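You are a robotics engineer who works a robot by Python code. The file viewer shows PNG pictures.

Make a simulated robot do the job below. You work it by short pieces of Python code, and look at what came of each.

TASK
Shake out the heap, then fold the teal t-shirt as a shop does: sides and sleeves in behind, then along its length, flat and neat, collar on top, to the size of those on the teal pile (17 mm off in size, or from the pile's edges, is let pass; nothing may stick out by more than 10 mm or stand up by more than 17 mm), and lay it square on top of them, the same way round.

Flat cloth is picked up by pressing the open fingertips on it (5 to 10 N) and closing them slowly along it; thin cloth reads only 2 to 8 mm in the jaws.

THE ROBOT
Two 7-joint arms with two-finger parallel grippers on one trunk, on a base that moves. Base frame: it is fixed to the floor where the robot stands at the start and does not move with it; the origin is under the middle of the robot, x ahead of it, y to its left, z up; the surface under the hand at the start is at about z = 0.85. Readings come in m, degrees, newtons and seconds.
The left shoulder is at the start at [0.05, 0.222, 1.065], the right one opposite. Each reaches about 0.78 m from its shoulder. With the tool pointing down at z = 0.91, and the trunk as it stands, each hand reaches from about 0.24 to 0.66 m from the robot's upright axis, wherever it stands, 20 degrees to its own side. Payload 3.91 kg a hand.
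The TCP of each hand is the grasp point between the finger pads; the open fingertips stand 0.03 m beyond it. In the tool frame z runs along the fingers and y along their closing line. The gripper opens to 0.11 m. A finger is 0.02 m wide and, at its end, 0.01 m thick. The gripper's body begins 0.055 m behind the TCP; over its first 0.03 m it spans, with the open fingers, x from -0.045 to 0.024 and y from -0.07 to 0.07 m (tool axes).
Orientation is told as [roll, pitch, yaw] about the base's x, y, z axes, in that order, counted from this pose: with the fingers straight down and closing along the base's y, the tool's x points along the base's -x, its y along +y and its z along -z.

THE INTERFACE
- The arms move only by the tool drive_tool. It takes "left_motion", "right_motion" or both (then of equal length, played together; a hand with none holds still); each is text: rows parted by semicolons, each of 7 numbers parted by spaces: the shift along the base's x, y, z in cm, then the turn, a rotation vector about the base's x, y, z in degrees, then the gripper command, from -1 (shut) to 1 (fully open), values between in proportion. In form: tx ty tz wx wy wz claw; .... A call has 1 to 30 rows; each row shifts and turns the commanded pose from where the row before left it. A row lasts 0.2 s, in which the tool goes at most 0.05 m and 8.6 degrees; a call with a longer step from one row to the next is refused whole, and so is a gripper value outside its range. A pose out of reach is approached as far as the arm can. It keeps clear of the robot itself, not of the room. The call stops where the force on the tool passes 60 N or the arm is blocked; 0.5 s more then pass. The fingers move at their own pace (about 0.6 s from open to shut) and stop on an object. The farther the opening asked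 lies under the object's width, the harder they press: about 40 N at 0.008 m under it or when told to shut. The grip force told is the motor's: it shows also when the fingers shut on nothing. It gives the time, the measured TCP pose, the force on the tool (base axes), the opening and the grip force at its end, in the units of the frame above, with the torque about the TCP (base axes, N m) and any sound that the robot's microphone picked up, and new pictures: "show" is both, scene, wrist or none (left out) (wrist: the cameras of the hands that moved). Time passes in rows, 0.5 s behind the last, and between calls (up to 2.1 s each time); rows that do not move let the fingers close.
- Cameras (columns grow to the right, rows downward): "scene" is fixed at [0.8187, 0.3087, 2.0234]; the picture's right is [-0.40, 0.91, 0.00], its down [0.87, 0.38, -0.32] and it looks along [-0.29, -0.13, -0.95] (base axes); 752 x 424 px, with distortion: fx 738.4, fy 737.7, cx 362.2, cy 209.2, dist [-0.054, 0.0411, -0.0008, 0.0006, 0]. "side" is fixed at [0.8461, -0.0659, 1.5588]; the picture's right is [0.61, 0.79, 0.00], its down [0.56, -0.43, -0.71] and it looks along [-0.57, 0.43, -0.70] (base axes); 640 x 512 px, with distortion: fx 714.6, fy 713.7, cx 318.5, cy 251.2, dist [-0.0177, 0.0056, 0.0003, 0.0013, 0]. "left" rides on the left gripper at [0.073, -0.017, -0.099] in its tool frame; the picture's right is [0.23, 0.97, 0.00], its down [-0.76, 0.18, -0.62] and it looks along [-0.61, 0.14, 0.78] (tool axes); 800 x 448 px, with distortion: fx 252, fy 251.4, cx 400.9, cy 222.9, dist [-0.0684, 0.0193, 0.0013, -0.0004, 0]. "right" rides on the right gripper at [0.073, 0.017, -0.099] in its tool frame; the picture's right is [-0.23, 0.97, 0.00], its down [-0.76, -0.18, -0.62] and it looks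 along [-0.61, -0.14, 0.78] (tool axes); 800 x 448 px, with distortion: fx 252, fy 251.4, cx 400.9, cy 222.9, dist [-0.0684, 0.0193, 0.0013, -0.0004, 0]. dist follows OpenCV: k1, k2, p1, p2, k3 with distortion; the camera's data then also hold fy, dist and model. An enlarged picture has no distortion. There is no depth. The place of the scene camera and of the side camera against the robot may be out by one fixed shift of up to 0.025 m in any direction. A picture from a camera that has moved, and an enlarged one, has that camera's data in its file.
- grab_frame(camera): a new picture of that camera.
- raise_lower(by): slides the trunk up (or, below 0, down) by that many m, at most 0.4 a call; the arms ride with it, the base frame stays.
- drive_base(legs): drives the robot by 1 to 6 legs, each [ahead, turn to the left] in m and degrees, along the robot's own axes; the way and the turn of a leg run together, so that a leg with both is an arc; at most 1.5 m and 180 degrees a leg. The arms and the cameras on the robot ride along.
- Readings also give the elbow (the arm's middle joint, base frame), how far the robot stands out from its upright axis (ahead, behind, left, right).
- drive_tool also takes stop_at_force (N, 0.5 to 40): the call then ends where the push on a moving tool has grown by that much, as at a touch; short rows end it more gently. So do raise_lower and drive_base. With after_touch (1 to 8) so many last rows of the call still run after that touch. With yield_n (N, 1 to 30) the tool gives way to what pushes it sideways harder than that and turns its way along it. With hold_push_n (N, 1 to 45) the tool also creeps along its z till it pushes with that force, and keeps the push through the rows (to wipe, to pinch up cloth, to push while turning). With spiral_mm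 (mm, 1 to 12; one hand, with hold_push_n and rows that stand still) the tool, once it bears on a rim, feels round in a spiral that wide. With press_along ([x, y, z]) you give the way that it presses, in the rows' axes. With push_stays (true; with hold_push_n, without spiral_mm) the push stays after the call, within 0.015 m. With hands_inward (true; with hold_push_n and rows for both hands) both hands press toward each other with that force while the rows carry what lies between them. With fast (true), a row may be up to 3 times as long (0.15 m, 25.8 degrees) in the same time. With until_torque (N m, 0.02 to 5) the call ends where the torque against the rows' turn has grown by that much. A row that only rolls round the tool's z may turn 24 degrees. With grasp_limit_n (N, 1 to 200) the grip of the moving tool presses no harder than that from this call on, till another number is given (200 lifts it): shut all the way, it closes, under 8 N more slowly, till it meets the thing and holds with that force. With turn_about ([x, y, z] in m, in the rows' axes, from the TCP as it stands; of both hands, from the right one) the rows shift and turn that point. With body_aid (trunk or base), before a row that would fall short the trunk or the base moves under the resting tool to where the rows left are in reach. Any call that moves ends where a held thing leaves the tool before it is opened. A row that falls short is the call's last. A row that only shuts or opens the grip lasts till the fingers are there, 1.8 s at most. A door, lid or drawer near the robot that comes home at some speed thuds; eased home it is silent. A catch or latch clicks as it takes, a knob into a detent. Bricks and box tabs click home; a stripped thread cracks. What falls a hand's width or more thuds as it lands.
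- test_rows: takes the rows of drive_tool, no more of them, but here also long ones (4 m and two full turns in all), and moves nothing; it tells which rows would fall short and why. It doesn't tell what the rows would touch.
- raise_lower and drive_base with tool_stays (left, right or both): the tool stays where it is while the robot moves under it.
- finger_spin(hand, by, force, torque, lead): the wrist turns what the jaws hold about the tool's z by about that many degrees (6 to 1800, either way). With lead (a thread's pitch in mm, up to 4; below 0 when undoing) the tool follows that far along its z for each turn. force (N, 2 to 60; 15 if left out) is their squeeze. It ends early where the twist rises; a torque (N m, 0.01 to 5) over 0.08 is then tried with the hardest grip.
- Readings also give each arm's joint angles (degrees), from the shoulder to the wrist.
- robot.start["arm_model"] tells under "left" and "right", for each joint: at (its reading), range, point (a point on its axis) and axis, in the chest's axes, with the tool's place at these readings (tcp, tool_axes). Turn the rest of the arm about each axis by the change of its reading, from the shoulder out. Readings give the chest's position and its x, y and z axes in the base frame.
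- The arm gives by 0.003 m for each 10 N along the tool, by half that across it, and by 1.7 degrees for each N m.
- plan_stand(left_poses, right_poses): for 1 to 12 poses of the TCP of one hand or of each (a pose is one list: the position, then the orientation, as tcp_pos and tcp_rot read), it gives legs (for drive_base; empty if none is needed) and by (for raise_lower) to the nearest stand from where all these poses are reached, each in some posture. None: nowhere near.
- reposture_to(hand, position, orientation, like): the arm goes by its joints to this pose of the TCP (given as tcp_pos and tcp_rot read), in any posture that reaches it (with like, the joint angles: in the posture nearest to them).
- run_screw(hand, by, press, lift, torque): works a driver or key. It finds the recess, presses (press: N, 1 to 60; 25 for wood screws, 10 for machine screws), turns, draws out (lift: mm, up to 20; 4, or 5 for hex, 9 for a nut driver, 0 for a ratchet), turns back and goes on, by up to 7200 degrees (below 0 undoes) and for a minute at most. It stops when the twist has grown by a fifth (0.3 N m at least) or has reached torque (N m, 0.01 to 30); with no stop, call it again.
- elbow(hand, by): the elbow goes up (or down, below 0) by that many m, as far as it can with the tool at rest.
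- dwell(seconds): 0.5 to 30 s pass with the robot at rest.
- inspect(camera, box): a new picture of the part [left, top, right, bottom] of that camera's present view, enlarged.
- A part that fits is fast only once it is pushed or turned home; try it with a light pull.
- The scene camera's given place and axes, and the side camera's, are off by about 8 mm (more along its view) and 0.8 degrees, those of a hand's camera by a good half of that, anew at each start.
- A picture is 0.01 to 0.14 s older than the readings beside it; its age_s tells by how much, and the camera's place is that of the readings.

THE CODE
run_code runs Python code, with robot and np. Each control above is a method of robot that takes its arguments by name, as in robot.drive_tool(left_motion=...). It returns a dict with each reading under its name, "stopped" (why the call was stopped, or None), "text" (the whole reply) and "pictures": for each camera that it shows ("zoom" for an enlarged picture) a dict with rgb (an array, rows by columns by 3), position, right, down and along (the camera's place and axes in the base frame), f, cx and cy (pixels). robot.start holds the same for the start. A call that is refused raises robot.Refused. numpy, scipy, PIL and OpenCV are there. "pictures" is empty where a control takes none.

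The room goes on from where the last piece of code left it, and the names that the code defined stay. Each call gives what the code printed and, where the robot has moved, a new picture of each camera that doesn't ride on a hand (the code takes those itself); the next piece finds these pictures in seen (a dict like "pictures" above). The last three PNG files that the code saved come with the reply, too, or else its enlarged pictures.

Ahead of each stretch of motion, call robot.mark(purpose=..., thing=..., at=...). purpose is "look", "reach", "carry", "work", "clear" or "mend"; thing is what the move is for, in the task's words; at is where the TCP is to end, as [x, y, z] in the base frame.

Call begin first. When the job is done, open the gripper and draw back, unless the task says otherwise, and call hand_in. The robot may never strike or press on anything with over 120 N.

Request:
begin()

```text
The code runs in /workdir/runs/start0.
clock: 0.0
left_tcp_pos: [0.2853, 0.3995, 1.1211]
left_tcp_rot: [0.1, -0.1, 0.1]
left_contact_force: [0.0, 0.0, 0.0]
left_torque: [0.0, 0.0, 0.0]
left_gripper_width: 0.11
left_grasp_force: 0.1
left_joint angles: [18.9, 133.3, -1.4, 106.3, 135.4, -96.4, 10.9]
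left_elbow: [0.003, 0.439, 1.264]
right_tcp_pos: [0.4033, 0.0021, 1.1202]
right_tcp_rot: [0.0, 0.0, 0.0]
right_contact_force: [0.0, 0.0, 0.0]
right_torque: [0.0, 0.0, 0.0]
right_gripper_width: 0.11
right_grasp_force: 0.0
right_joint angles: [131.6, 9.4, -100.0, 76.4, -49.6, 97.5, -113.9]
right_elbow: [0.274, -0.251, 1.26]
trunk travel left (down, up): [-0.307, 0.175]
robot x, y, heading: [0.0015, -0.0032, 0.0]
stands out: [0.45, 0.29, 0.51, 0.32]
chest position: [0.0, 0.0, 1.0651]
chest axes: [[1.0, 0.0, 0.0], [0.0, 1.0, 0.0], [0.0, 0.0, 1.0]]
at 0 s; pictures: scene, side
```

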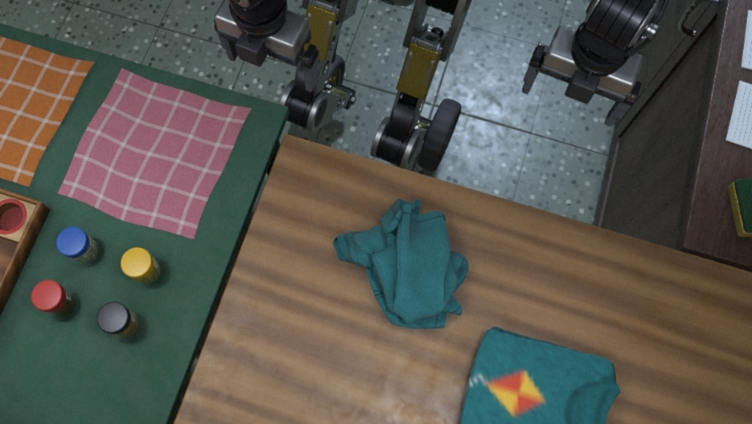

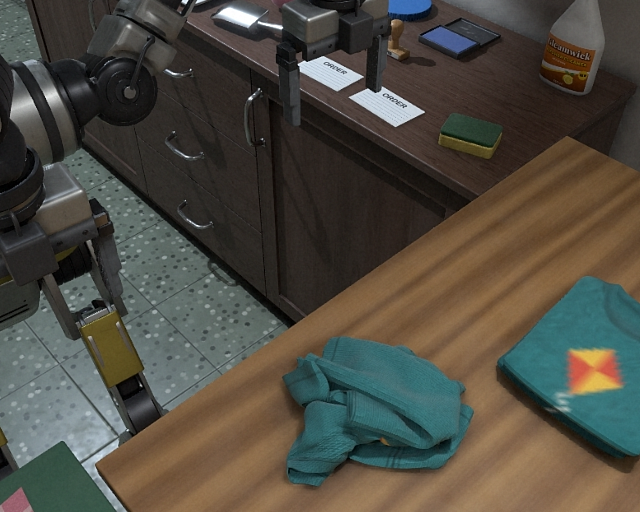

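```python
import numpy as np, cv2, os
from PIL import Image
print(robot.start.keys())
print(robot.start['pictures'].keys())
for k,v in robot.start['pictures'].items():
    print(k,{a:(b if a!='rgb' else b.shape) for a,b in v.items()})
print(robot.start['arm_model'])
L=robot.grab_frame(camera='left'); R=robot.grab_frame(camera='right')
print(L.keys(), L['text'])
for r in (L,R):
    for k,v in r['pictures'].items():
        print(k,{a:(b if a!='rgb' else b.shape) for a,b in v.items()})
        Image.fromarray(v['rgb']).save(f'{k}0.png')
```

```text
dict_keys(['stopped', 'text', 'clock', 'left_tcp_pos', 'left_tcp_rot', 'left_contact_force', 'left_torque', 'left_gripper_width', 'left_grasp_force', 'left_joint angles', 'left_elbow', 'right_tcp_pos', 'right_tcp_rot', 'right_contact_force', 'right_torque', 'right_gripper_width', 'right_grasp_force', 'right_joint angles', 'right_elbow', 'trunk travel left (down, up)', 'robot x, y, heading', 'stands out', 'chest position', 'chest axes', 'pictures', 'arm_model'])
dict_keys(['scene', 'right', 'left', 'side'])
scene {'position': array([0.8187, 0.3087, 2.0234]), 'right': array([-0.4037,  0.9149,  0.    ]), 'down': array([ 0.8683,  0.3831, -0.3152]), 'along': array([-0.2883, -0.1272, -0.949 ]), 'f': 738.4, 'cx': 362.2, 'cy': 209.2, 'fy': 737.7, 'dist': array([-0.054 ,  0.0411, -0.0008,  0.0006,  0.    ]), 'model': 'radial', 'age_s': 0.044, 'rgb': (424, 752, 3)}
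right {'position': array([0.3297, 0.0199, 1.219 ]), 'right': array([2.277e-01, 9.737e-01, 7.000e-04]), 'down': array([ 0.7608, -0.1783,  0.624 ]), 'along': array([ 0.6078, -0.1415, -0.7814]), 'f': 252.0, 'cx': 400.9, 'cy': 222.9, 'fy': 251.4, 'dist': array([-0.0684,  0.0193,  0.0013, -0.0004,  0.    ]), 'model': 'radial', 'age_s': 0.042, 'rgb': (448, 800, 3)}
left {'position': array([0.2126, 0.383 , 1.2197]), 'right': array([-2.287e-01,  9.735e-01,  3.000e-04]), 'down': array([0.7596, 0.1782, 0.6256]), 'along': array([ 0.6089,  0.1432, -0.7802]), 'f': 252.0, 'cx': 400.9, 'cy': 222.9, 'fy': 251.4, 'dist': array([-0.0684,  0.0193,  0.0013, -0.0004,  0.    ]), 'model': 'radial', 'age_s': 0.03, 'rgb': (448, 800, 3)}
side {'position': array([ 0.8461, -0.0659,  1.5588]), 'right': array([0.6079, 0.794 , 0.    ]), 'down': array([ 0.5571, -0.4265, -0.7126]), 'along': array([-0.5658,  0.4332, -0.7016]), 'f': 714.6, 'cx': 318.5, 'cy': 251.2, 'fy': 713.7, 'dist': array([-0.0177,  0.0056,  0.0003,  0.0013,  0.    ]), 'model': 'radial', 'age_s': 0.053, 'rgb': (512, 640, 3)}
{'left': {'at': [18.93, 133.32, -1.44, 106.25, 135.44, -96.4, 10.91], 'range': [[-66.0, 170.0], [-23.0, 147.0], [-147.0, 147.0], [2.0, 144.0], [-164.0, 164.0], [-115.0, 115.0], [-172.0, 172.0]], 'point': [[0.05, 0.1578, 0.0], [0.05, 0.2222, 0.0], [0.0301, 0.2872, 0.0579], [0.0028, 0.4391, 0.1993], [0.0938, 0.4359, 0.2239], [0.2849, 0.3993, 0.246], [0.285, 0.3994, 0.191]], 'axis': [[0.0, -1.0, 0.0], [0.9459, 0.0, 0.3244], [0.2225, -0.7275, -0.649], [0.212, 0.6859, -0.6961], [-0.9758, 0.187, -0.113], [-0.1881, -0.9822, -0.0015], [-0.0018, -0.0011, 1.0]], 'slides': [False, False, False, False, False, False, False], 'tcp': [0.2852, 0.3995, 0.056], 'tool_axes': [[-1.0, -0.0012, -0.0018], [-0.0012, 1.0, 0.0011], [0.0018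, 0.0011, -1.0]]}, 'right': {'at': [131.59, 9.38, -99.98, 76.42, -49.63, 97.51, -113.88], 'range': [[-66.0, 170.0], [-23.0, 147.0], [-147.0, 147.0], [2.0, 144.0], [-164.0, 164.0], [-115.0, 115.0], [-172.0, 172.0]], 'point': [[0.05, -0.1578, 0.0], [0.05, -0.2222, 0.0], [0.1159, -0.2368, 0.0585], [0.2743, -0.2513, 0.1944], [0.3246, -0.1755, 0.2194], [0.4033, 0.002, 0.2451], [0.4033, 0.002, 0.1901]], 'axis': [[0.0, -1.0, 0.0], [0.6638, 0.0, -0.7479], [0.7379, -0.163, 0.6549], [-0.6326, 0.171, 0.7554], [0.4018, 0.9063, 0.1313], [-0.9142, 0.4052, 0.0002], [0.0001, 0.0007, -1.0]], 'slides': [False, False, False, False, False, False, False], 'tcp': [0.4033, 0.0021, 0.0551], 'tool_axes': [[-1.0, 0.0005, -0.0001], [0.0005, 1.0, 0.0007], [0.0001, 0.0007, -1.0]]}}
dict_keys(['stopped', 'text', 'taken', 'pictures']) taken
left {'position': array([0.2126, 0.383 , 1.2197]), 'right': array([-2.287e-01,  9.735e-01,  3.000e-04]), 'down': array([0.7596, 0.1782, 0.6256]), 'along': array([ 0.6089,  0.1432, -0.7802]), 'f': 252.0, 'cx': 400.9, 'cy': 222.9, 'fy': 251.4, 'dist': array([-0.0684,  0.0193,  0.0013, -0.0004,  0.    ]), 'model': 'radial', 'age_s': 0.03, 'rgb': (448, 800, 3)}
right {'position': array([0.3297, 0.0199, 1.219 ]), 'right': array([2.277e-01, 9.737e-01, 7.000e-04]), 'down': array([ 0.7608, -0.1783,  0.624 ]), 'along': array([ 0.6078, -0.1415, -0.7814]), 'f': 252.0, 'cx': 400.9, 'cy': 222.9, 'fy': 251.4, 'dist': array([-0.0684,  0.0193,  0.0013, -0.0004,  0.    ]), 'model': 'radial', 'age_s': 0.042, 'rgb': (448, 800, 3)}
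at 0 s; pictures: left0.png, right0.png
```

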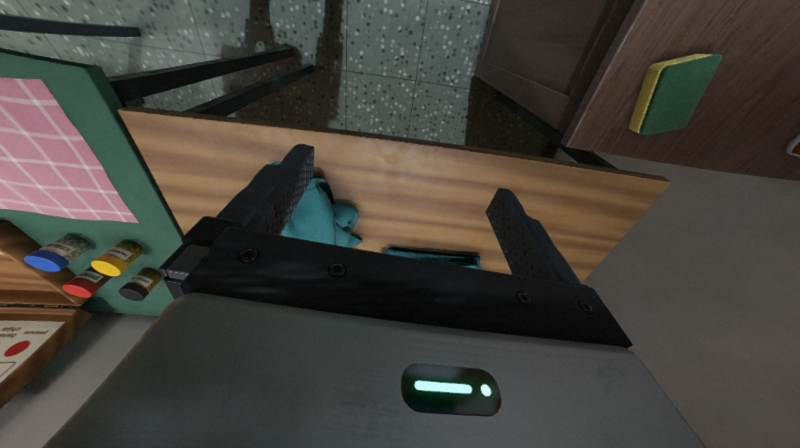

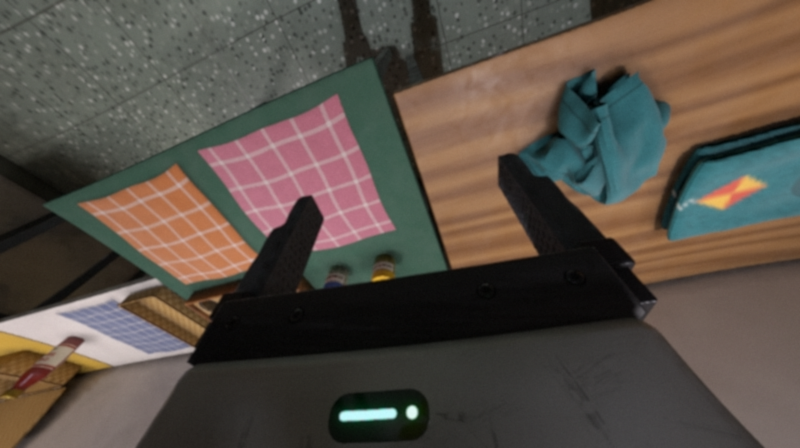

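```python
def K_of(p):
    return np.array([[p['f'],0,p['cx']],[0,p.get('fy',p['f']),p['cy']],[0,0,1.]])
def R_of(p):
    return np.array([p['right'],p['down'],p['along']],float)
def proj(p,P):
    P=np.atleast_2d(np.asarray(P,float))
    c=(P-np.array(p['position']))@R_of(p).T
    x=c[:,0]/c[:,2]; y=c[:,1]/c[:,2]
    d=p.get('dist',None)
    if d is not None:
        k1,k2,p1,p2,k3=d
        r2=x*x+y*y
        rad=1+k1*r2+k2*r2*r2+k3*r2**3
        xd=x*rad+2*p1*x*y+p2*(r2+2*x*x); yd=y*rad+p1*(r2+2*y*y)+2*p2*x*y
        bad=(r2>4.5)
    else:
        xd,yd=x,y; bad=np.zeros(len(x),bool)
    u=p['f']*xd+p['cx']; v=p.get('fy',p['f'])*yd+p['cy']
    bad|=(c[:,2]<=0)
    u[bad]=-1e4; v[bad]=-1e4
    return np.stack([u,v],1)
def ray(p,uv):
    uv=np.atleast_2d(np.asarray(uv,float))
    d=p.get('dist',None)
    n=cv2.undistortPointsIter(uv.reshape(-1,1,2),K_of(p),np.array(d if d is not None else np.zeros(5),float),None,None,(cv2.TERM_CRITERIA_COUNT|cv2.TERM_CRITERIA_EPS,50,1e-9)).reshape(-1,2)
    r=np.c_[n,np.ones(len(n))]@R_of(p)
    return r/np.linalg.norm(r,axis=1,keepdims=True)
def back(p,uv,z=0.85):
    r=ray(p,uv); o=np.array(p['position'])
    t=(z-o[2])/r[:,2]
    return o+r*t[:,None]
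def tri(ps,uvs):
    A=np.zeros((3,3));b=np.zeros(3)
    rs=[]
    for p,uv in zip(ps,uvs):
        r=ray(p,uv)[0]; M=np.eye(3)-np.outer(r,r); A+=M; b+=M@np.array(p['position']); rs.append(M)
    X=np.linalg.solve(A,b)
    return X,[np.linalg.norm(M@(X-np.array(p['position']))) for M,p in zip(rs,ps)]
def ortho(p,z=0.85,xr=(0.3,1.05),yr=(-0.1,0.95),res=0.001,grid=0.05,name=None):
    # picture: up = +x, left = +y (as the robot sees it)
    xs=np.arange(xr[1],xr[0],-res); ys=np.arange(yr[1],yr[0],-res)
    X,Y=np.meshgrid(xs,ys,indexing='ij')
    uv=proj(p,np.c_[X.ravel(),Y.ravel(),np.full(X.size,z)]).astype(np.float32)
    im=cv2.remap(p['rgb'],uv[:,0].reshape(X.shape),uv[:,1].reshape(X.shape),cv2.INTER_CUBIC)
    im=np.ascontiguousarray(im)
    if grid:
        ov=im.copy()
        for x in np.arange(np.ceil(xr[0]/grid)*grid,xr[1],grid):
            r=int(round((xr[1]-x)/res)); cv2.line(ov,(0,r),(im.shape[1],r),(255,255,255),1)
            cv2.putText(im,f'{x:.2f}',(2,r-2),0,0.4,(255,255,0),1);cv2.putText(ov,f'{x:.2f}',(2,r-2),0,0.4,(255,255,0),1)
        for y in np.arange(np.ceil(yr[0]/grid)*grid,yr[1],grid):
            c=int(round((yr[1]-y)/res)); cv2.line(ov,(c,0),(c,im.shape[0]),(255,255,255),1)
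            cv2.putText(im,f'{y:.2f}',(c+2,12),0,0.4,(255,255,0),1);cv2.putText(ov,f'{y:.2f}',(c+2,12),0,0.4,(255,255,0),1)
        im=cv2.addWeighted(im,0.75,ov,0.25,0)
    if name: Image.fromarray(im).save(name)
    return im
S=robot.start['pictures']
ortho(S['scene'],name='o_scene.png',yr=(-0.2,1.05),xr=(0.25,1.1));ortho(S['side'],name='o_side.png',yr=(-0.2,1.05),xr=(0.25,1.1));ortho(S['right'],name='o_right.png',yr=(-0.2,1.05),xr=(0.25,1.1));
```

```text
at 0 s; pictures: o_scene.png, o_side.png, o_right.png
```

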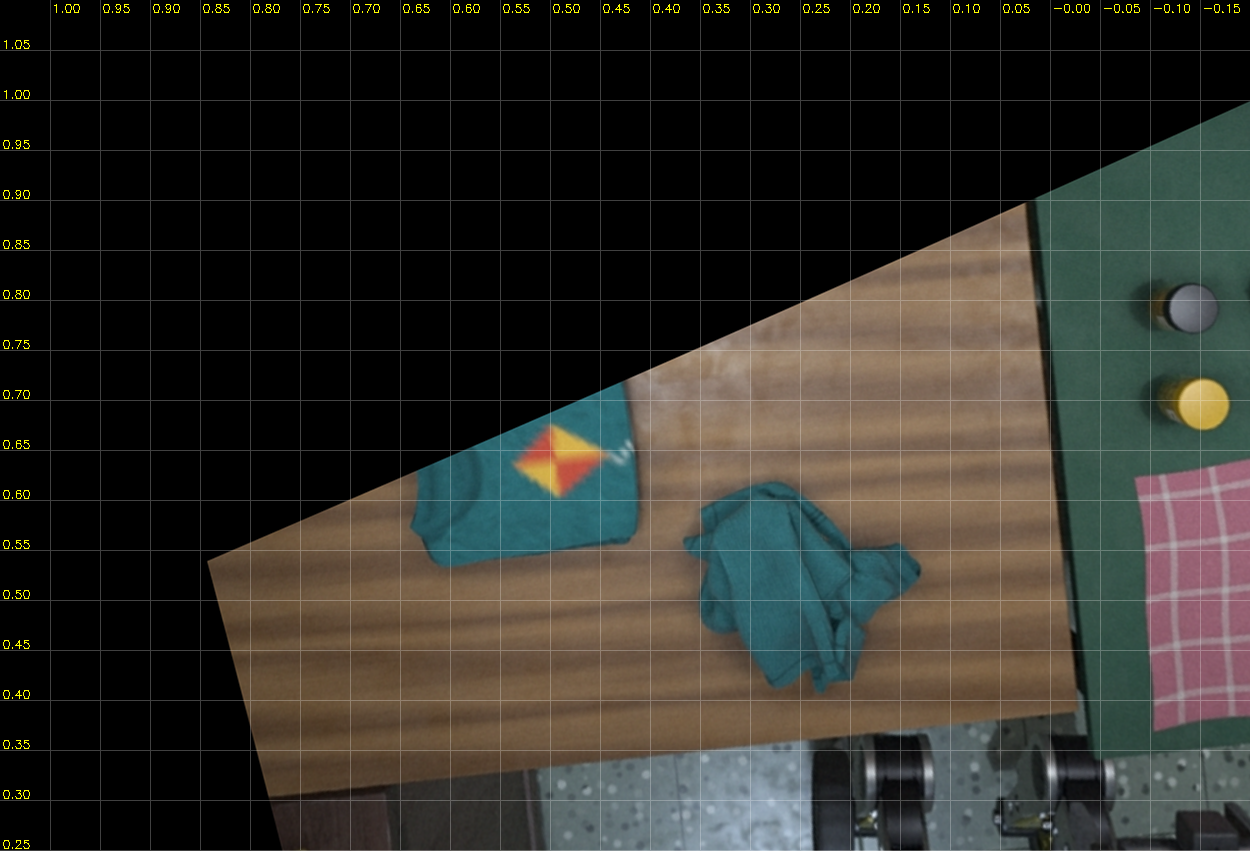

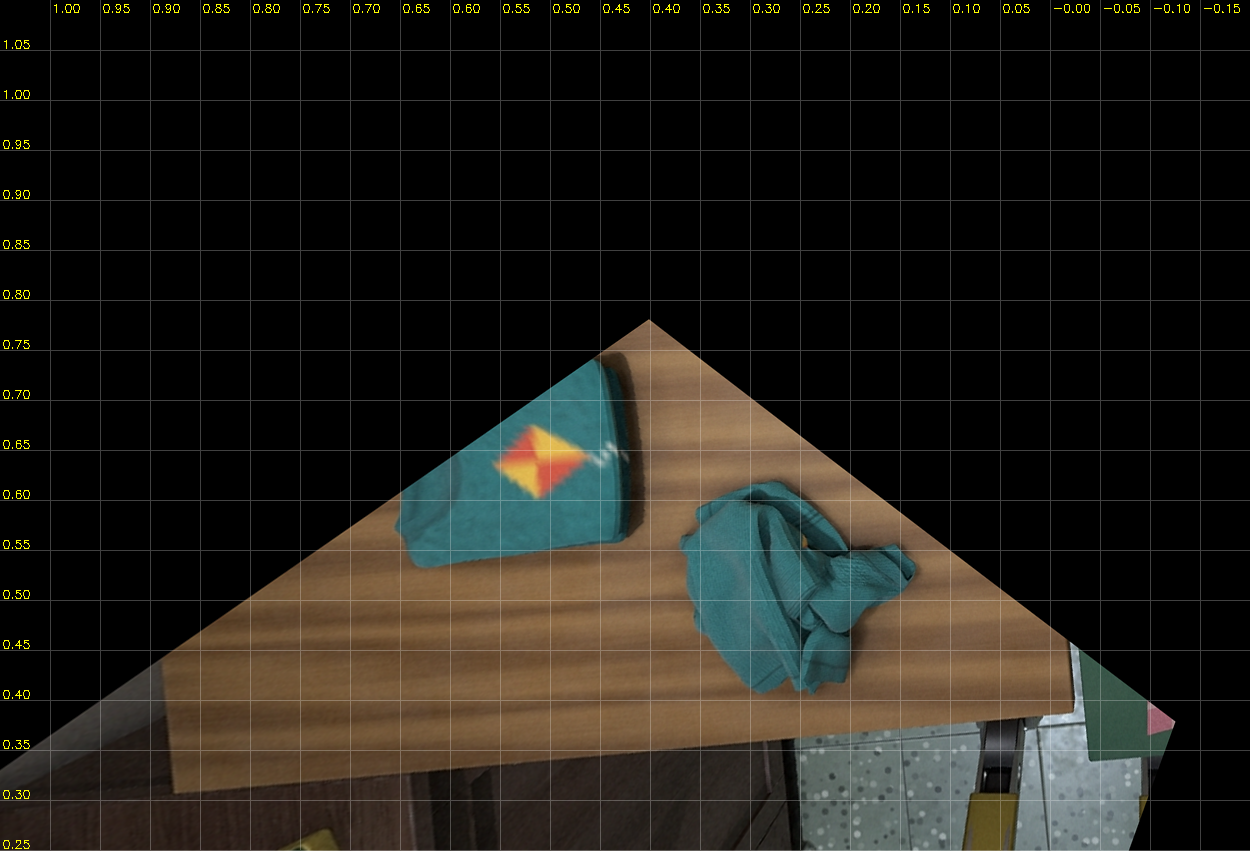

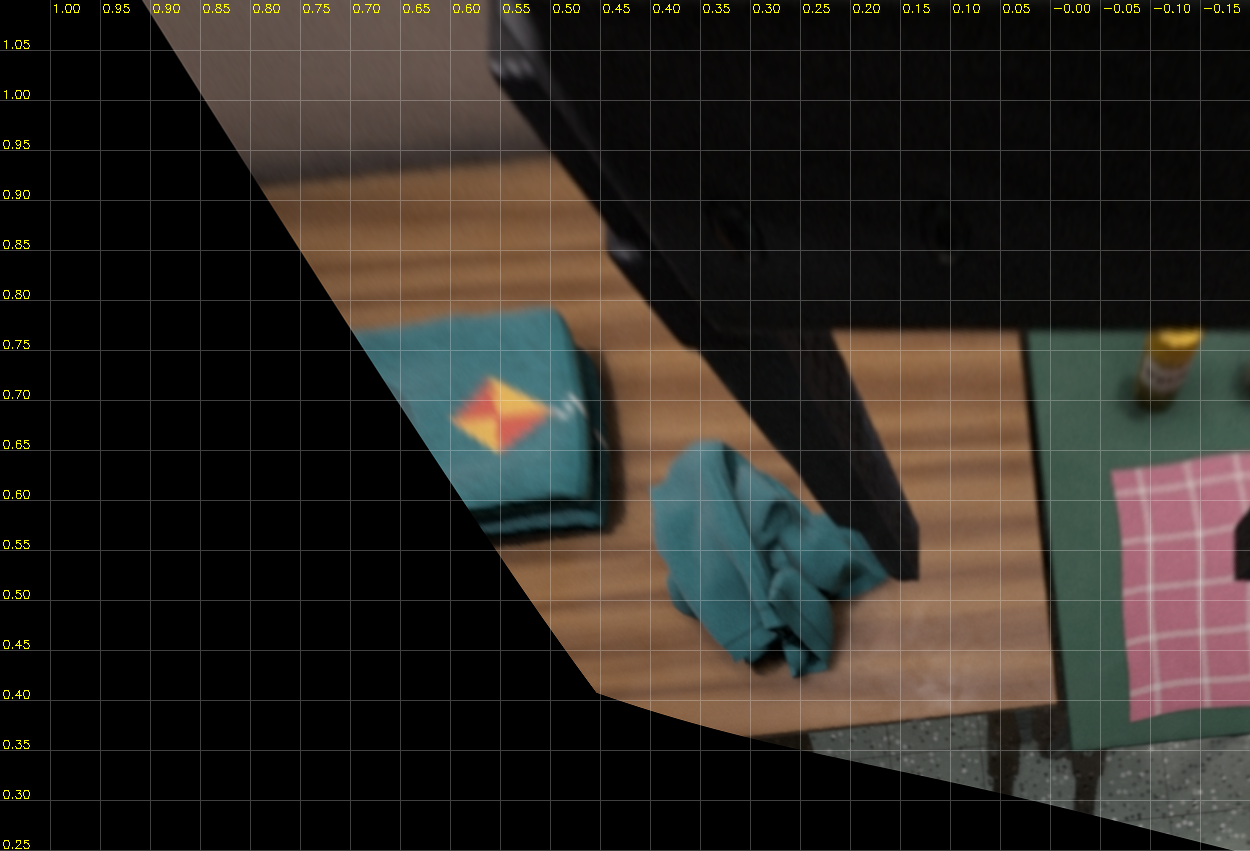

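```python
def zoom(cam,box,name=None):
    r=robot.inspect(camera=cam,box=box)
    p=r['pictures']['zoom']
    if name: Image.fromarray(p['rgb']).save(name)
    return p
z1=zoom('scene',[320,185,490,340],'z1.png')
z2=zoom('side',[270,320,490,500],'z2.png')
z3=zoom('right',[500,50,700,220],'z3.png')
print({a:(b if a!='rgb' else b.shape) for a,b in z1.items()})
```

```text
{'position': array([0.8187, 0.3087, 2.0234]), 'right': array([-0.4037,  0.9149,  0.    ]), 'down': array([ 0.8683,  0.3831, -0.3152]), 'along': array([-0.2883, -0.1272, -0.949 ]), 'f': 1996.4, 'cx': 259.8, 'cy': 65.4, 'age_s': 0.044, 'rgb': (421, 752, 3)}
at 0 s; pictures: z1.png, z2.png, z3.png
```

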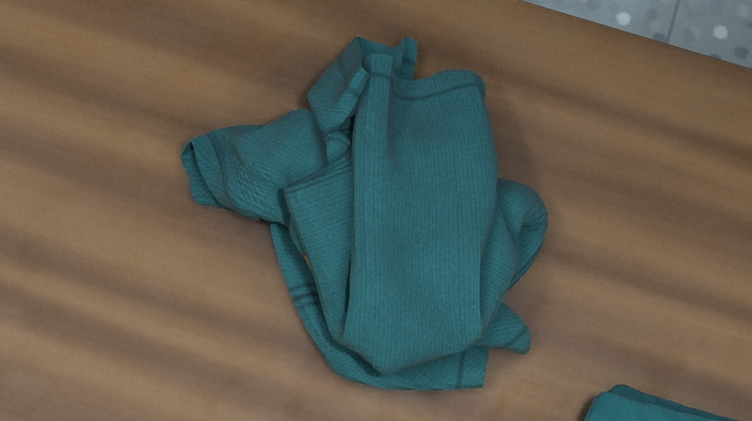

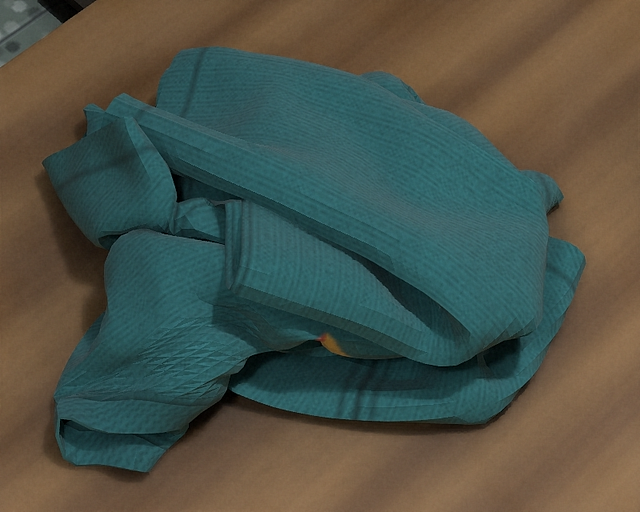

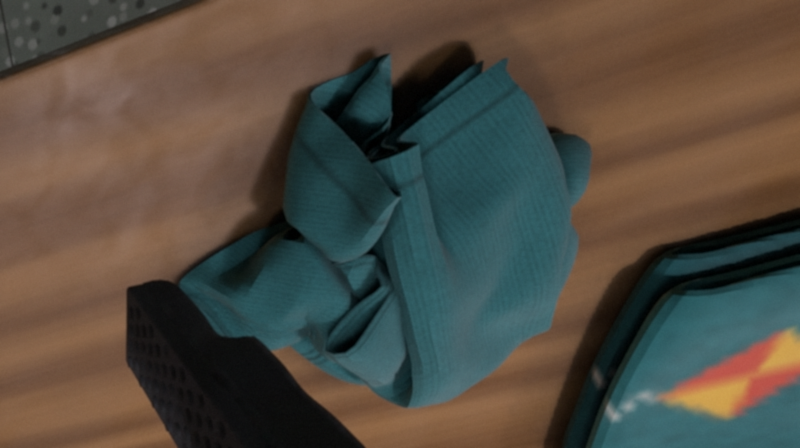

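```python
z4=zoom('scene',[450,310,640,424],'z4.png')
z5=zoom('side',[480,265,640,470],'z5.png')
z6=zoom('right',[640,100,800,260],'z6.png')
```

```text
at 0 s; pictures: z4.png, z5.png, z6.png
```

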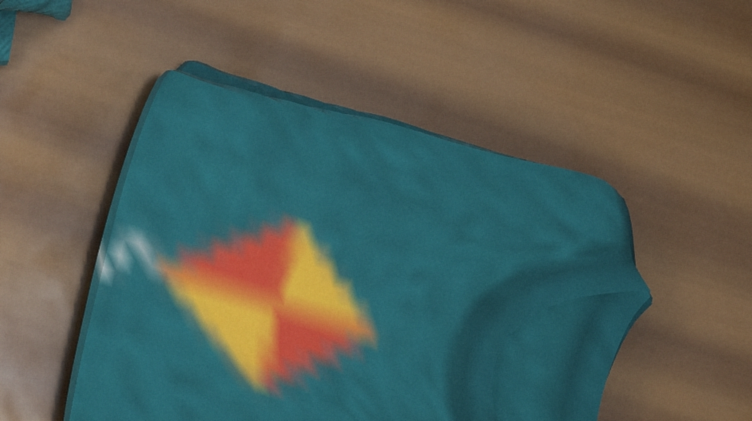

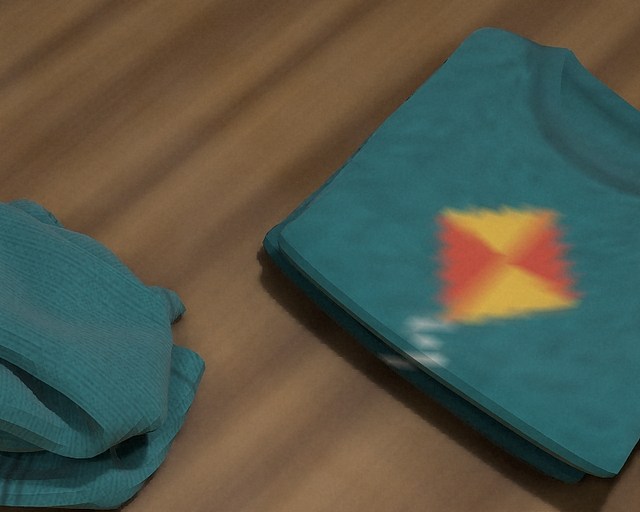

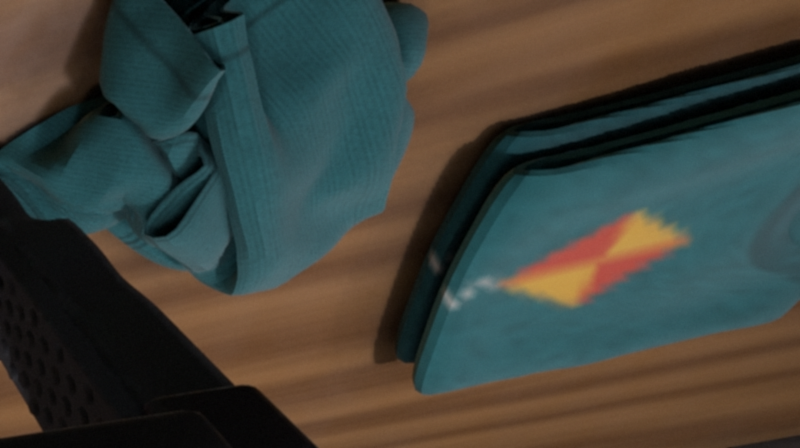

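```python
ortho(S['left'],name='o_left.png',yr=(-0.2,1.05),xr=(0.0,1.1))
z7=zoom('scene',[240,0,500,190],'z7.png')
z8=zoom('side',[0,130,260,470],'z8.png')
# kite corners
kz4=[(160,265),(299,218),(376,343),(264,392)]
kz5=[(445,322),(440,213),(558,211),(578,300)]
kz6=[(500,286),(641,210),(690,241),(577,305)]
for a,b,c in zip(kz4,kz5,kz6):
    print(tri([z4,z5],[a,b]),tri([z4,z5,z6],[a,b,c]))
print('table corner',tri([S['scene'],S['side']],[(287,136),(96,463)]),tri([S['scene'],S['side'],S['right'],S['left']],[(287,136),(96,463),(393,94),(118,110)]))
print('table corner2',tri([S['left'],S['side']],[(671,181),(568,137)]))
print('wheel',back(S['scene'],[(440,135),(432,172)],0.1))
print('cab',back(S['side'],[(470,200),(195,45)],0.85), back(S['side'],[(290,322),(100,170)],0.0))
print(robot.plan_stand(left_poses=[[0.45,0.40,0.89,0,0,0],[0.80,0.40,0.89,0,0,0]],right_poses=[[0.45,0.08,0.89,0,0,0],[0.80,0.08,0.89,0,0,0]]))
```

```text
(array([0.65072692, 0.44079003, 0.87655008]), [np.float64(0.0015814122533054503), np.float64(0.0015814122533056034)]) (array([0.65187211, 0.43915652, 0.88962287]), [np.float64(0.0007902128888532773), np.float64(0.007008083119117887), np.float64(0.006802300713463626)])
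(array([0.60968588, 0.48741136, 0.87826031]), [np.float64(0.002039051534438403), np.float64(0.0020390515344380885)]) (array([0.61121102, 0.48511063, 0.89126977]), [np.float64(0.0011386409784266396), np.float64(0.007168181108728835), np.float64(0.006711078380360652)])
(array([0.64393623, 0.53389783, 0.87764488]), [np.float64(0.0012002914290023354), np.float64(0.0012002914290024072)]) (array([0.64436987, 0.53224305, 0.88725735]), [np.float64(0.0004671691666358961), np.float64(0.005636916043217551), np.float64(0.005885441212940863)])
(array([0.68104701, 0.49799363, 0.87784385]), [np.float64(0.0010524143911450296), np.float64(0.0010524143911451265)]) (array([0.68126544, 0.49669889, 0.8873465 ]), [np.float64(0.00045463027877655336), np.float64(0.005494536993399663), np.float64(0.005776474982553404)])
table corner (array([ 0.39383235, -0.02081935,  0.85657488]), [np.float64(0.0011610698087179707), np.float64(0.0011610698087180106)]) (array([ 0.39300474, -0.01431079,  0.84479888]), [np.float64(0.008814018421047308), np.float64(0.009376633069978416), np.float64(0.009058954293487709), np.float64(0.010076088746614685)])
table corner2 (array([0.30223596, 0.89382514, 0.84080549]), [np.float64(0.004404765672848437), np.float64(0.004404765672848186)])
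wheel [[-0.05833517  0.16340168  0.1       ]
 [ 0.05546189  0.18500404  0.1       ]]
cab [[ 0.32641573  0.62296666  0.85      ]
 [-0.34573794  0.53396462  0.85      ]] [[-0.23329031  0.65908976  0.        ]
 [-1.20413145  0.53301938  0.        ]]
{'stopped': None, 'text': 'legs: None\nby: None', 'legs': None, 'by': None, 'pictures': {}}
at 0 s; pictures: scene, side, o_left.png, z7.png, z8.png
```

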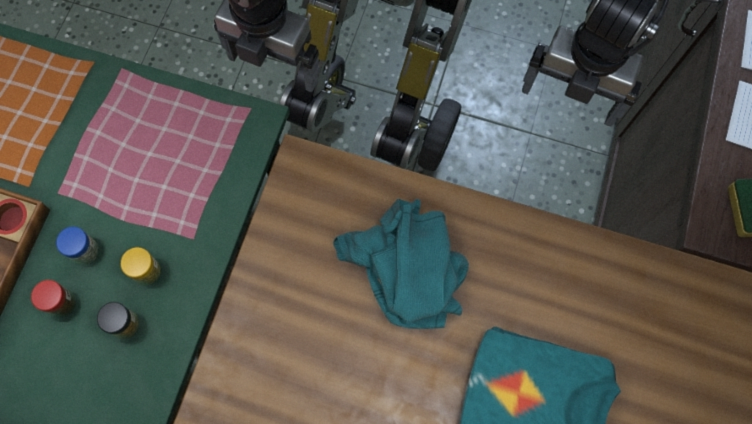

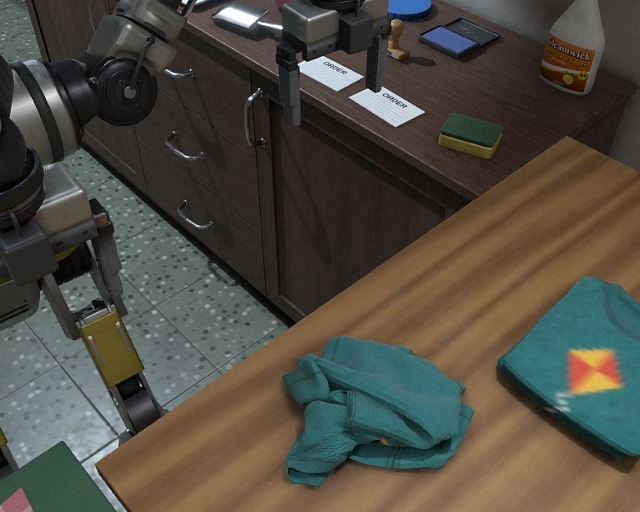

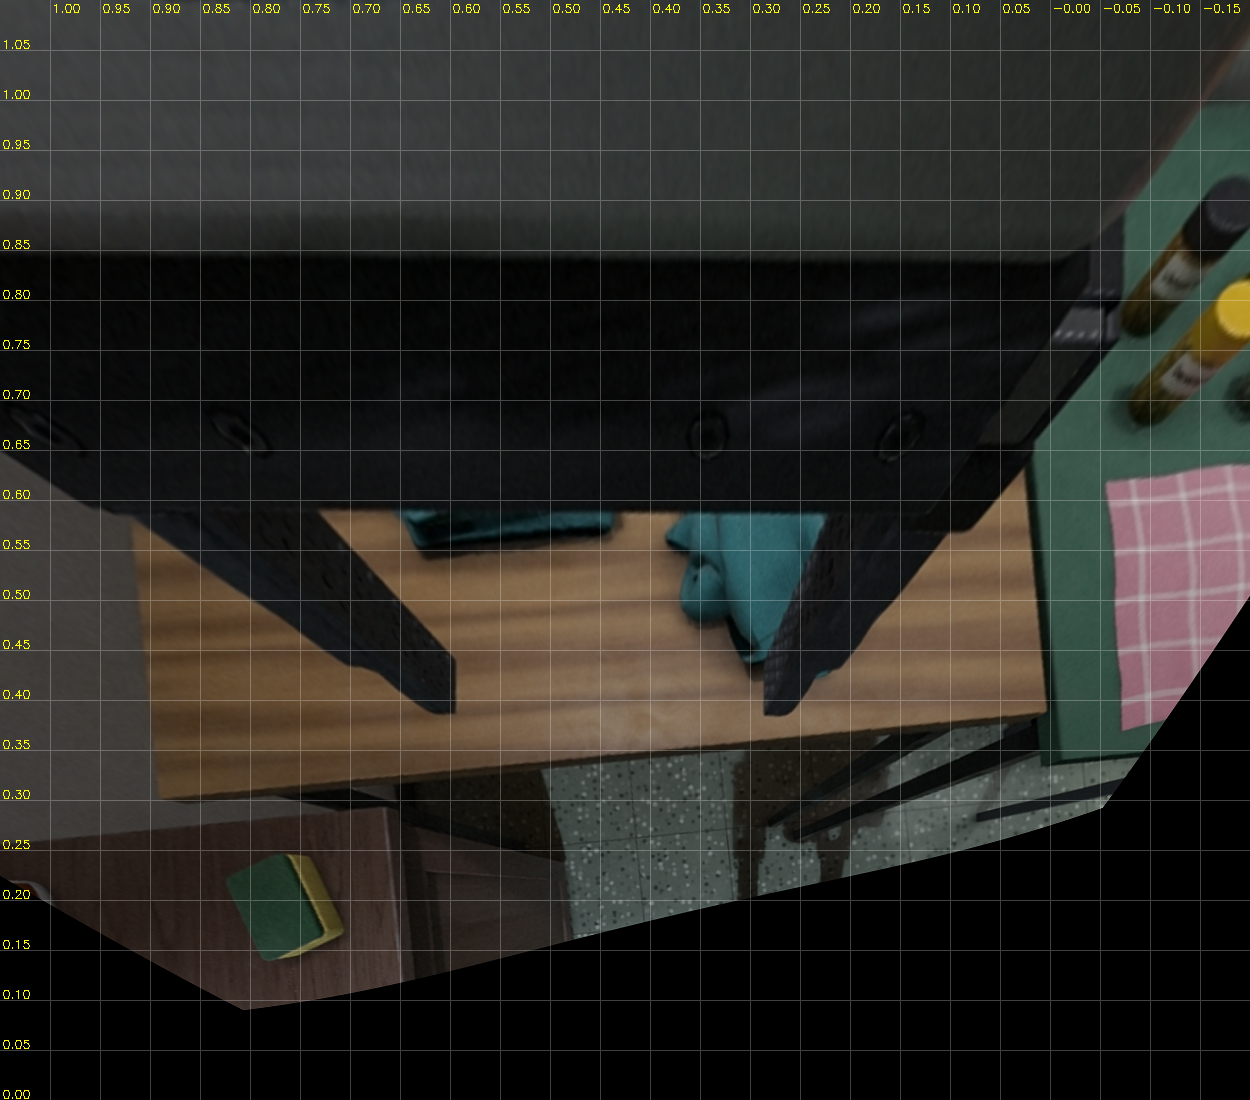

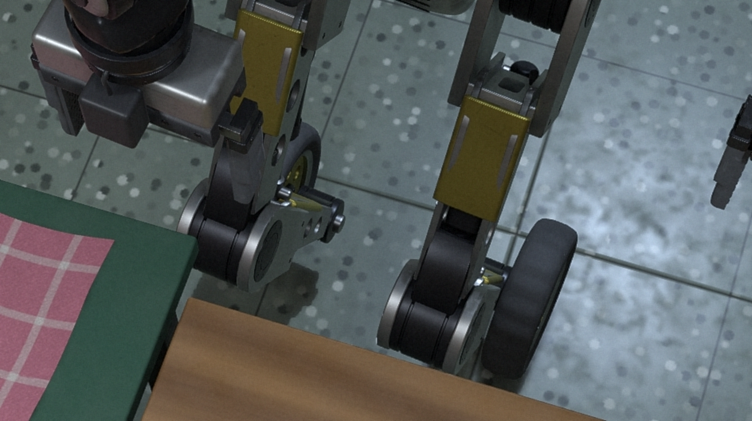

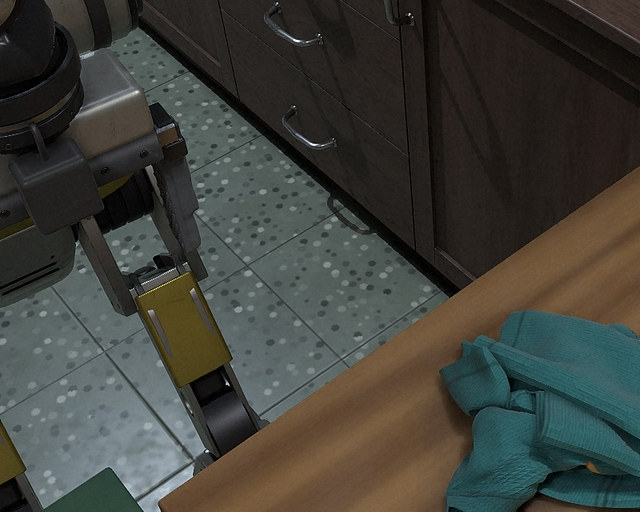

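```python
for xf in (0.66,0.70,0.72,0.74,0.76,0.78):
    print(xf,robot.plan_stand(left_poses=[[0.45,0.40,0.89,0,0,0],[xf,0.40,0.89,0,0,0]],right_poses=[[0.45,0.08,0.89,0,0,0],[xf,0.08,0.89,0,0,0]])['text'])
from scipy.spatial.transform import Rotation as Rot
from scipy.optimize import least_squares
AM=robot.start['arm_model']
def fk(h,q,allp=False):
    m=AM[h]; R=np.eye(3); t=np.zeros(3); pts=[]
    for i in range(7):
        a=np.array(m['axis'][i]); a=a/np.linalg.norm(a); p=np.array(m['point'][i])
        pts.append(R@p+t)
        Ri=Rot.from_rotvec(a*np.radians(q[i]-m['at'][i])).as_matrix()
        ti=p-Ri@p
        t=R@ti+t; R=R@Ri
    T=np.array(m['tool_axes']).T
    if allp: return R@np.array(m['tcp'])+t, R@T, np.array(pts)
    return R@np.array(m['tcp'])+t, R@T
R0=np.diag([-1.,1,-1])
def rpyR(rpy): return Rot.from_euler('xyz',rpy,degrees=True).as_matrix()@R0
def ik(h,p,R,q0):
    m=AM[h]; lo=np.array(m['range'])[:,0]+2; hi=np.array(m['range'])[:,1]-2
    q0=np.clip(np.array(q0,float),lo+0.01,hi-0.01)
    def f(q):
        pp,RR=fk(h,q)
        return np.r_[(pp-p)*1000,Rot.from_matrix(RR@R.T).as_rotvec()*200,(q-q0)*0.003]
    s=least_squares(f,q0,bounds=(lo,hi),max_nfev=60)
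    e=f(s.x)
    return s.x,np.linalg.norm(e[:3]),np.linalg.norm(e[3:6])/200*57.3
print(fk('left',AM['left']['at'],True))
print(ik('left',np.array([0.6,0.22,-0.18]),rpyR([0,0,0]),AM['left']['at']))
zl=zoom('scene',[500,0,680,140],'zl.png'); zs=zoom('side',[250,0,420,140],'zs.png'); zr=zoom('scene',[190,0,370,120],'zr.png')
```

```text
0.66 legs: [[0.0, 56.3], [0.2704, 0.0], [0.0, -56.3]]
by: 0.0
0.7 legs: [[0.0, 53.1], [0.375, 0.0], [0.0, -53.1]]
by: -0.2
0.72 legs: [[0.0, 59.0], [0.4373, 0.0], [0.0, -59.0]]
by: -0.1
0.74 legs: [[0.0, 59.0], [0.4373, 0.0], [0.0, -59.0]]
by: -0.1
0.76 legs: [[0.0, 59.0], [0.4373, 0.0], [0.0, -59.0]]
by: -0.1
0.78 legs: [[0.0, 59.0], [0.4373, 0.0], [0.0, -59.0]]
by: -0.1
(array([0.2852, 0.3995, 0.056 ]), array([[-1.    , -0.0012,  0.0018],
       [-0.0012,  1.    ,  0.0011],
       [-0.0018,  0.0011, -1.    ]]), array([[0.05  , 0.1578, 0.    ],
       [0.05  , 0.2222, 0.    ],
       [0.0301, 0.2872, 0.0579],
       [0.0028, 0.4391, 0.1993],
       [0.0938, 0.4359, 0.2239],
       [0.2849, 0.3993, 0.246 ],
       [0.285 , 0.3994, 0.191 ]]))
(array([-64.        , 145.        ,  49.33819951,  77.52710721,
       116.48040806, -61.29001933,  30.82191992]), np.float64(44.43185701095576), np.float64(10.78752903189579))
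at 0 s; pictures: scene, side, zl.png, zs.png, zr.png
```

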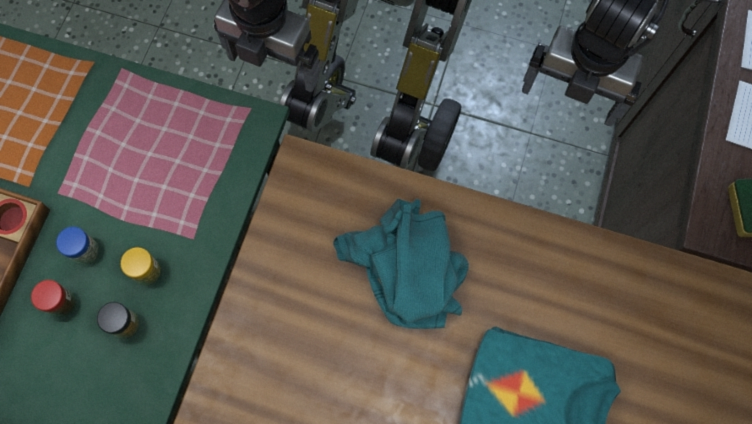

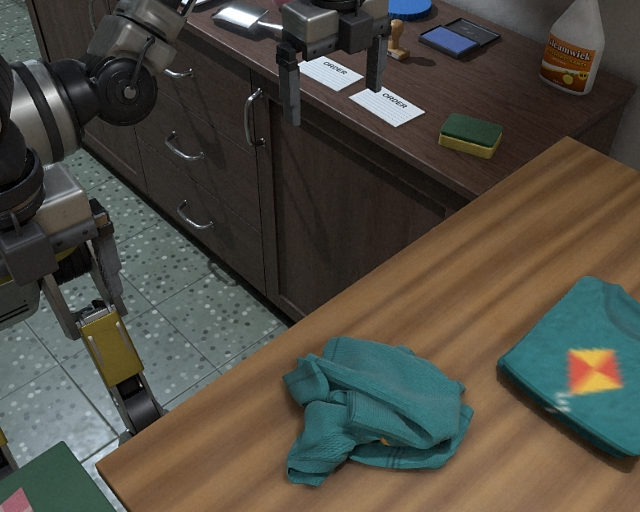

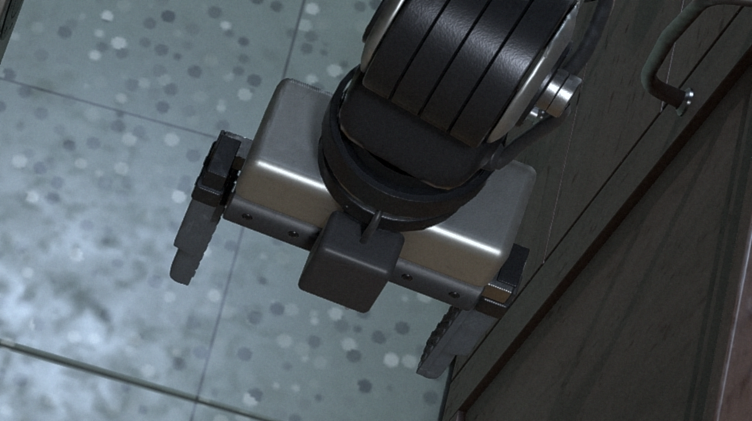

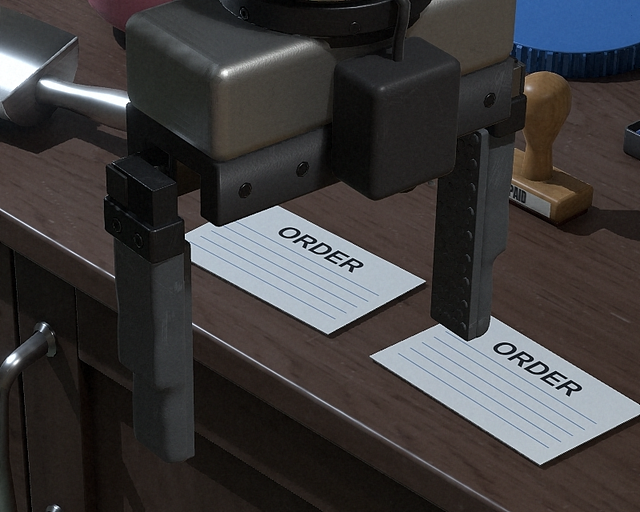

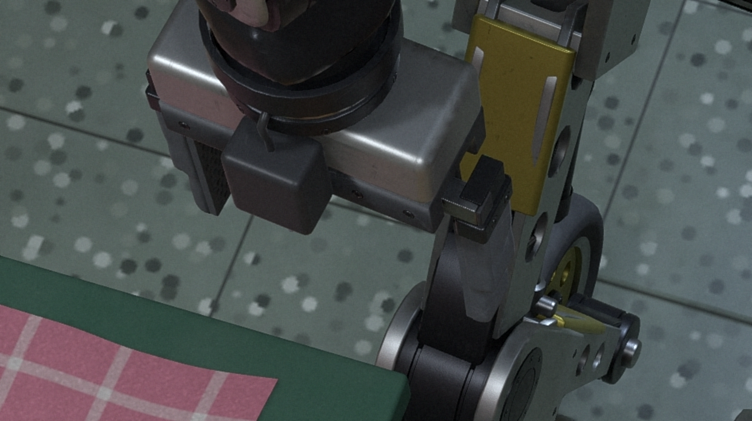

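```python
print(tri([zl,zs],[(189,284),(194,458)]), 'true',[0.2953,0.3445,1.0911])
print(tri([zl,zs],[(417,373),(471,341)]), 'true',[0.2953,0.4545,1.0911])
print(back(zr,[(215,214)],1.0902),'true',[0.4133,-0.0529,1.0902])
print(proj(zl,[[0.2953,0.3445,1.0911],[0.2953,0.4545,1.0911]]),proj(zs,[[0.2953,0.3445,1.0911],[0.2953,0.4545,1.0911],[0.2753,0.4545,1.0911]]))
for c in ('left','right'):
    tcp=np.array(robot.start[c+'_tcp_pos'])
    print(c,proj(S[c],[tcp+[sx*0.01,sy*0.055,-0.03] for sy in (-1,1) for sx in (-1,1)]))
za=zoom('left',[90,60,390,228],'za.png'); zb=zoom('right',[340,40,640,208],'zb.png'); zc=zoom('left',[440,110,740,278],'zc.png')
```

```text
(array([0.28842345, 0.33053182, 1.09049648]), [np.float64(0.003907870192184862), np.float64(0.0039078701921849155)]) true [0.2953, 0.3445, 1.0911]
(array([0.28967064, 0.44360577, 1.09068043]), [np.float64(0.004344172500363169), np.float64(0.0043441725003632164)]) true [0.2953, 0.4545, 1.0911]
[[ 0.40470339 -0.07553013  1.0902    ]] true [0.4133, -0.0529, 1.0902]
[[213.80984752 314.43420214]
 [437.18423738 400.70543086]] [[231.78179785 444.74347662]
 [495.6293762  329.87004868]
 [456.55286183 304.42303149]]
left [[304.17327921 149.1502103 ]
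 [304.08120618 181.04288116]
 [493.42980769 189.3759886 ]
 [479.65491254 215.34389328]]
right [[306.71132082 191.34834059]
 [320.51427264 217.08589241]
 [494.55941045 151.66589883]
 [494.86834464 183.18272027]]
at 0 s; pictures: za.png, zb.png, zc.png
```

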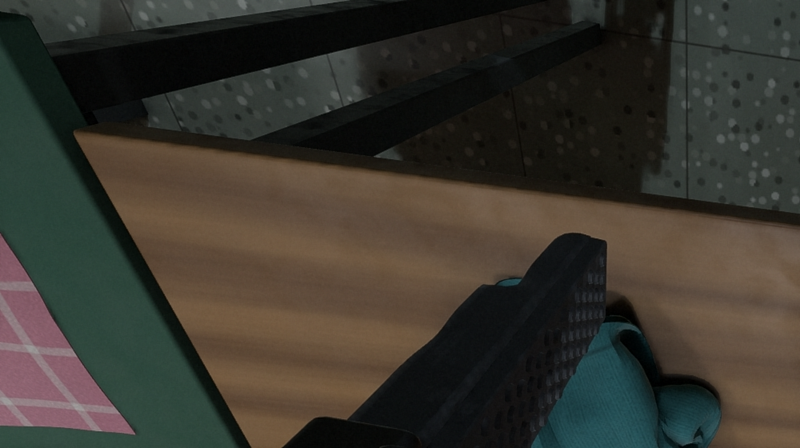

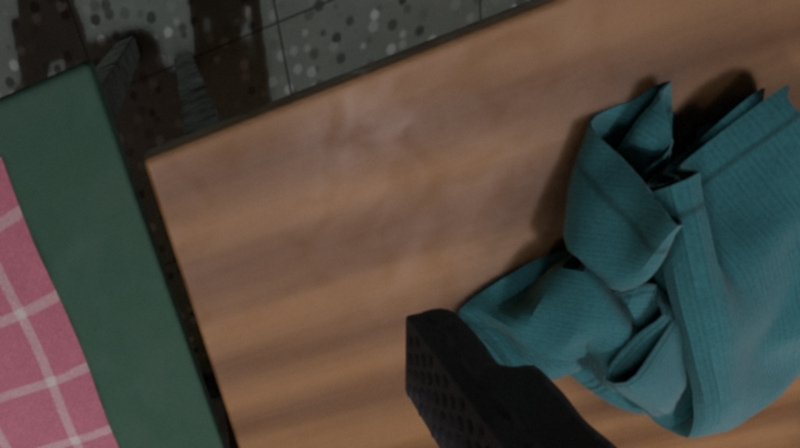

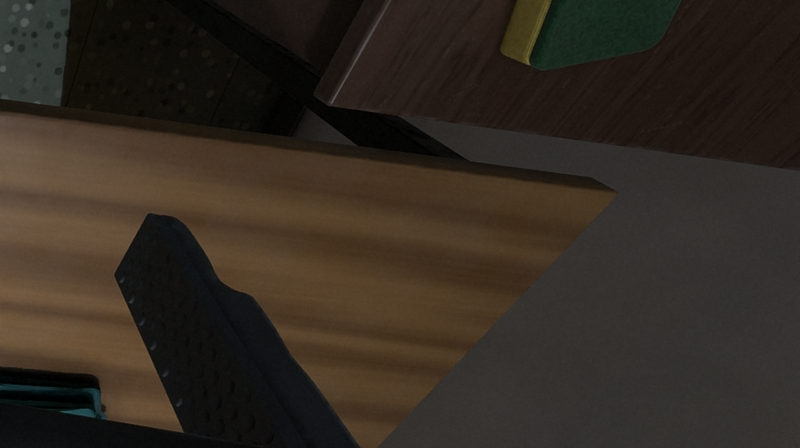

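```python
print('bottle',back(S['side'],[(567,85)],0.85),'stamp',back(S['side'],[(398,55)],0.85),'sponge',back(S['side'],[(470,145)],0.85))
rng=np.random.default_rng(0)
def allsol(h,p,R,n=40):
    out=[]
    rg=np.array(AM[h]['range'])
    for i in range(n):
        q0=rng.uniform(rg[:,0],rg[:,1])
        q,e,er=ik(h,np.array(p,float),R,q0)
        if e<1 and er<0.5: out.append(q)
    return out
np.set_printoptions(precision=3,suppress=True,linewidth=160)
for h,p in (('left',[0.35,0.13,-0.18]),('right',[0.35,-0.13,-0.18]),('left',[0.58,0.13,-0.18])):
    print(h,p)
    for q in sorted(allsol(h,p,rpyR([0,0,0]),30),key=lambda q:(q[5]>0,q[0])):
        print(np.round(q),fk(h,q,True)[2][3])
```

```text
bottle [[0.2050066  1.00577917 0.85      ]] stamp [[-0.06761385  0.83023206  0.85      ]] sponge [[0.22731617 0.72577466 0.85      ]]
left [0.35, 0.13, -0.18]
[-63. 142.  62. 123. 103. -71.  78.] [0.273 0.393 0.102]
[-57. 145.  55. 123. 106. -64.  76.] [0.268 0.38  0.13 ]
[  64.   37.  -59.  123.   80. -113.   79.] [ 0.278  0.387 -0.099]
[  64.   37.  -59.  123.   80. -113.   79.] [ 0.278  0.387 -0.099]
[  64.   37.  -59.  123.   80. -113.   79.] [ 0.278  0.387 -0.099]
[ 86.  43. -84. 123.  90. -95.  80.] [ 0.282  0.41  -0.013]
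[ 110.   41. -110.  123.   99.  -77.   79.] [0.276 0.402 0.074]
[ -60.  143.   59.  123.  -76.   68. -103.] [0.27  0.387 0.115]
[ -58.  144.   57.  123.  -75.   66. -104.] [0.269 0.383 0.123]
[ -57.  145.   55.  123.  -74.   65. -104.] [0.268 0.381 0.128]
[  74.   41.  -71.  123.  -95.  104. -100.] [ 0.281  0.402 -0.057]
[  80.   42.  -76.  123.  -93.  100. -100.] [ 0.282  0.406 -0.038]
[ 105.   42. -104.  123.  -83.   81. -101.] [0.278 0.406 0.054]
right [0.35, -0.13, -0.18]
[-57. 145.  55. 123. 106. -64.  76.] [ 0.268 -0.379  0.13 ]
[  64.   37.  -59.  123.   80. -113.   79.] [ 0.278 -0.387 -0.099]
[  64.   37.  -59.  123.   80. -113.   79.] [ 0.278 -0.387 -0.099]
[  66.   38.  -61.  123.   81. -111.   79.] [ 0.278 -0.391 -0.091]
[ 94.  43. -92. 123.  93. -89.  80.] [ 0.281 -0.41   0.014]
[ 94.  43. -92. 123.  93. -89.  80.] [ 0.281 -0.41   0.015]
[ 106.   42. -105.  123.   97.  -80.   79.] [ 0.278 -0.405  0.059]
[ 126.   34. -128.  123.  108.  -62.   75.] [ 0.265 -0.373  0.14 ]
[ -57.  145.   55.  123.  -74.   64. -104.] [ 0.268 -0.379  0.13 ]
[  66.   38.  -62.  123.  -99.  111. -101.] [ 0.279 -0.392 -0.089]
[ 125.   34. -127.  123.  -73.   63. -104.] [ 0.267 -0.377  0.135]
[ 125.   34. -127.  123.  -73.   63. -104.] [ 0.267 -0.377  0.135]
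left [0.58, 0.13, -0.18]
[  71.    8.  -42.   55.   46. -112.   29.] [ 0.335  0.252 -0.083]
[  71.    8.  -42.   55.   46. -111.   29.] [ 0.335  0.252 -0.082]
[  75.   12.  -54.   55.   58. -107.   33.] [ 0.338  0.269 -0.063]
[ 87.  17. -80.  55.  82. -95.  38.] [ 0.34   0.289 -0.013]
[ 105.   13. -122.   55.  119.  -77.   34.] [0.336 0.274 0.067]
[  98.   16. -105.   55.  -76.   84. -143.] [0.339 0.287 0.035]
[  99.   16. -107.   55.  -74.   83. -143.] [0.339 0.286 0.039]
[ 107.   12. -127.   55.  -56.   75. -147.] [0.335 0.268 0.076]
[ 113.    6. -145.   55.  -37.   68. -154.] [0.33  0.24  0.102]
at 0 s; pictures: none, as the robot has not moved
```

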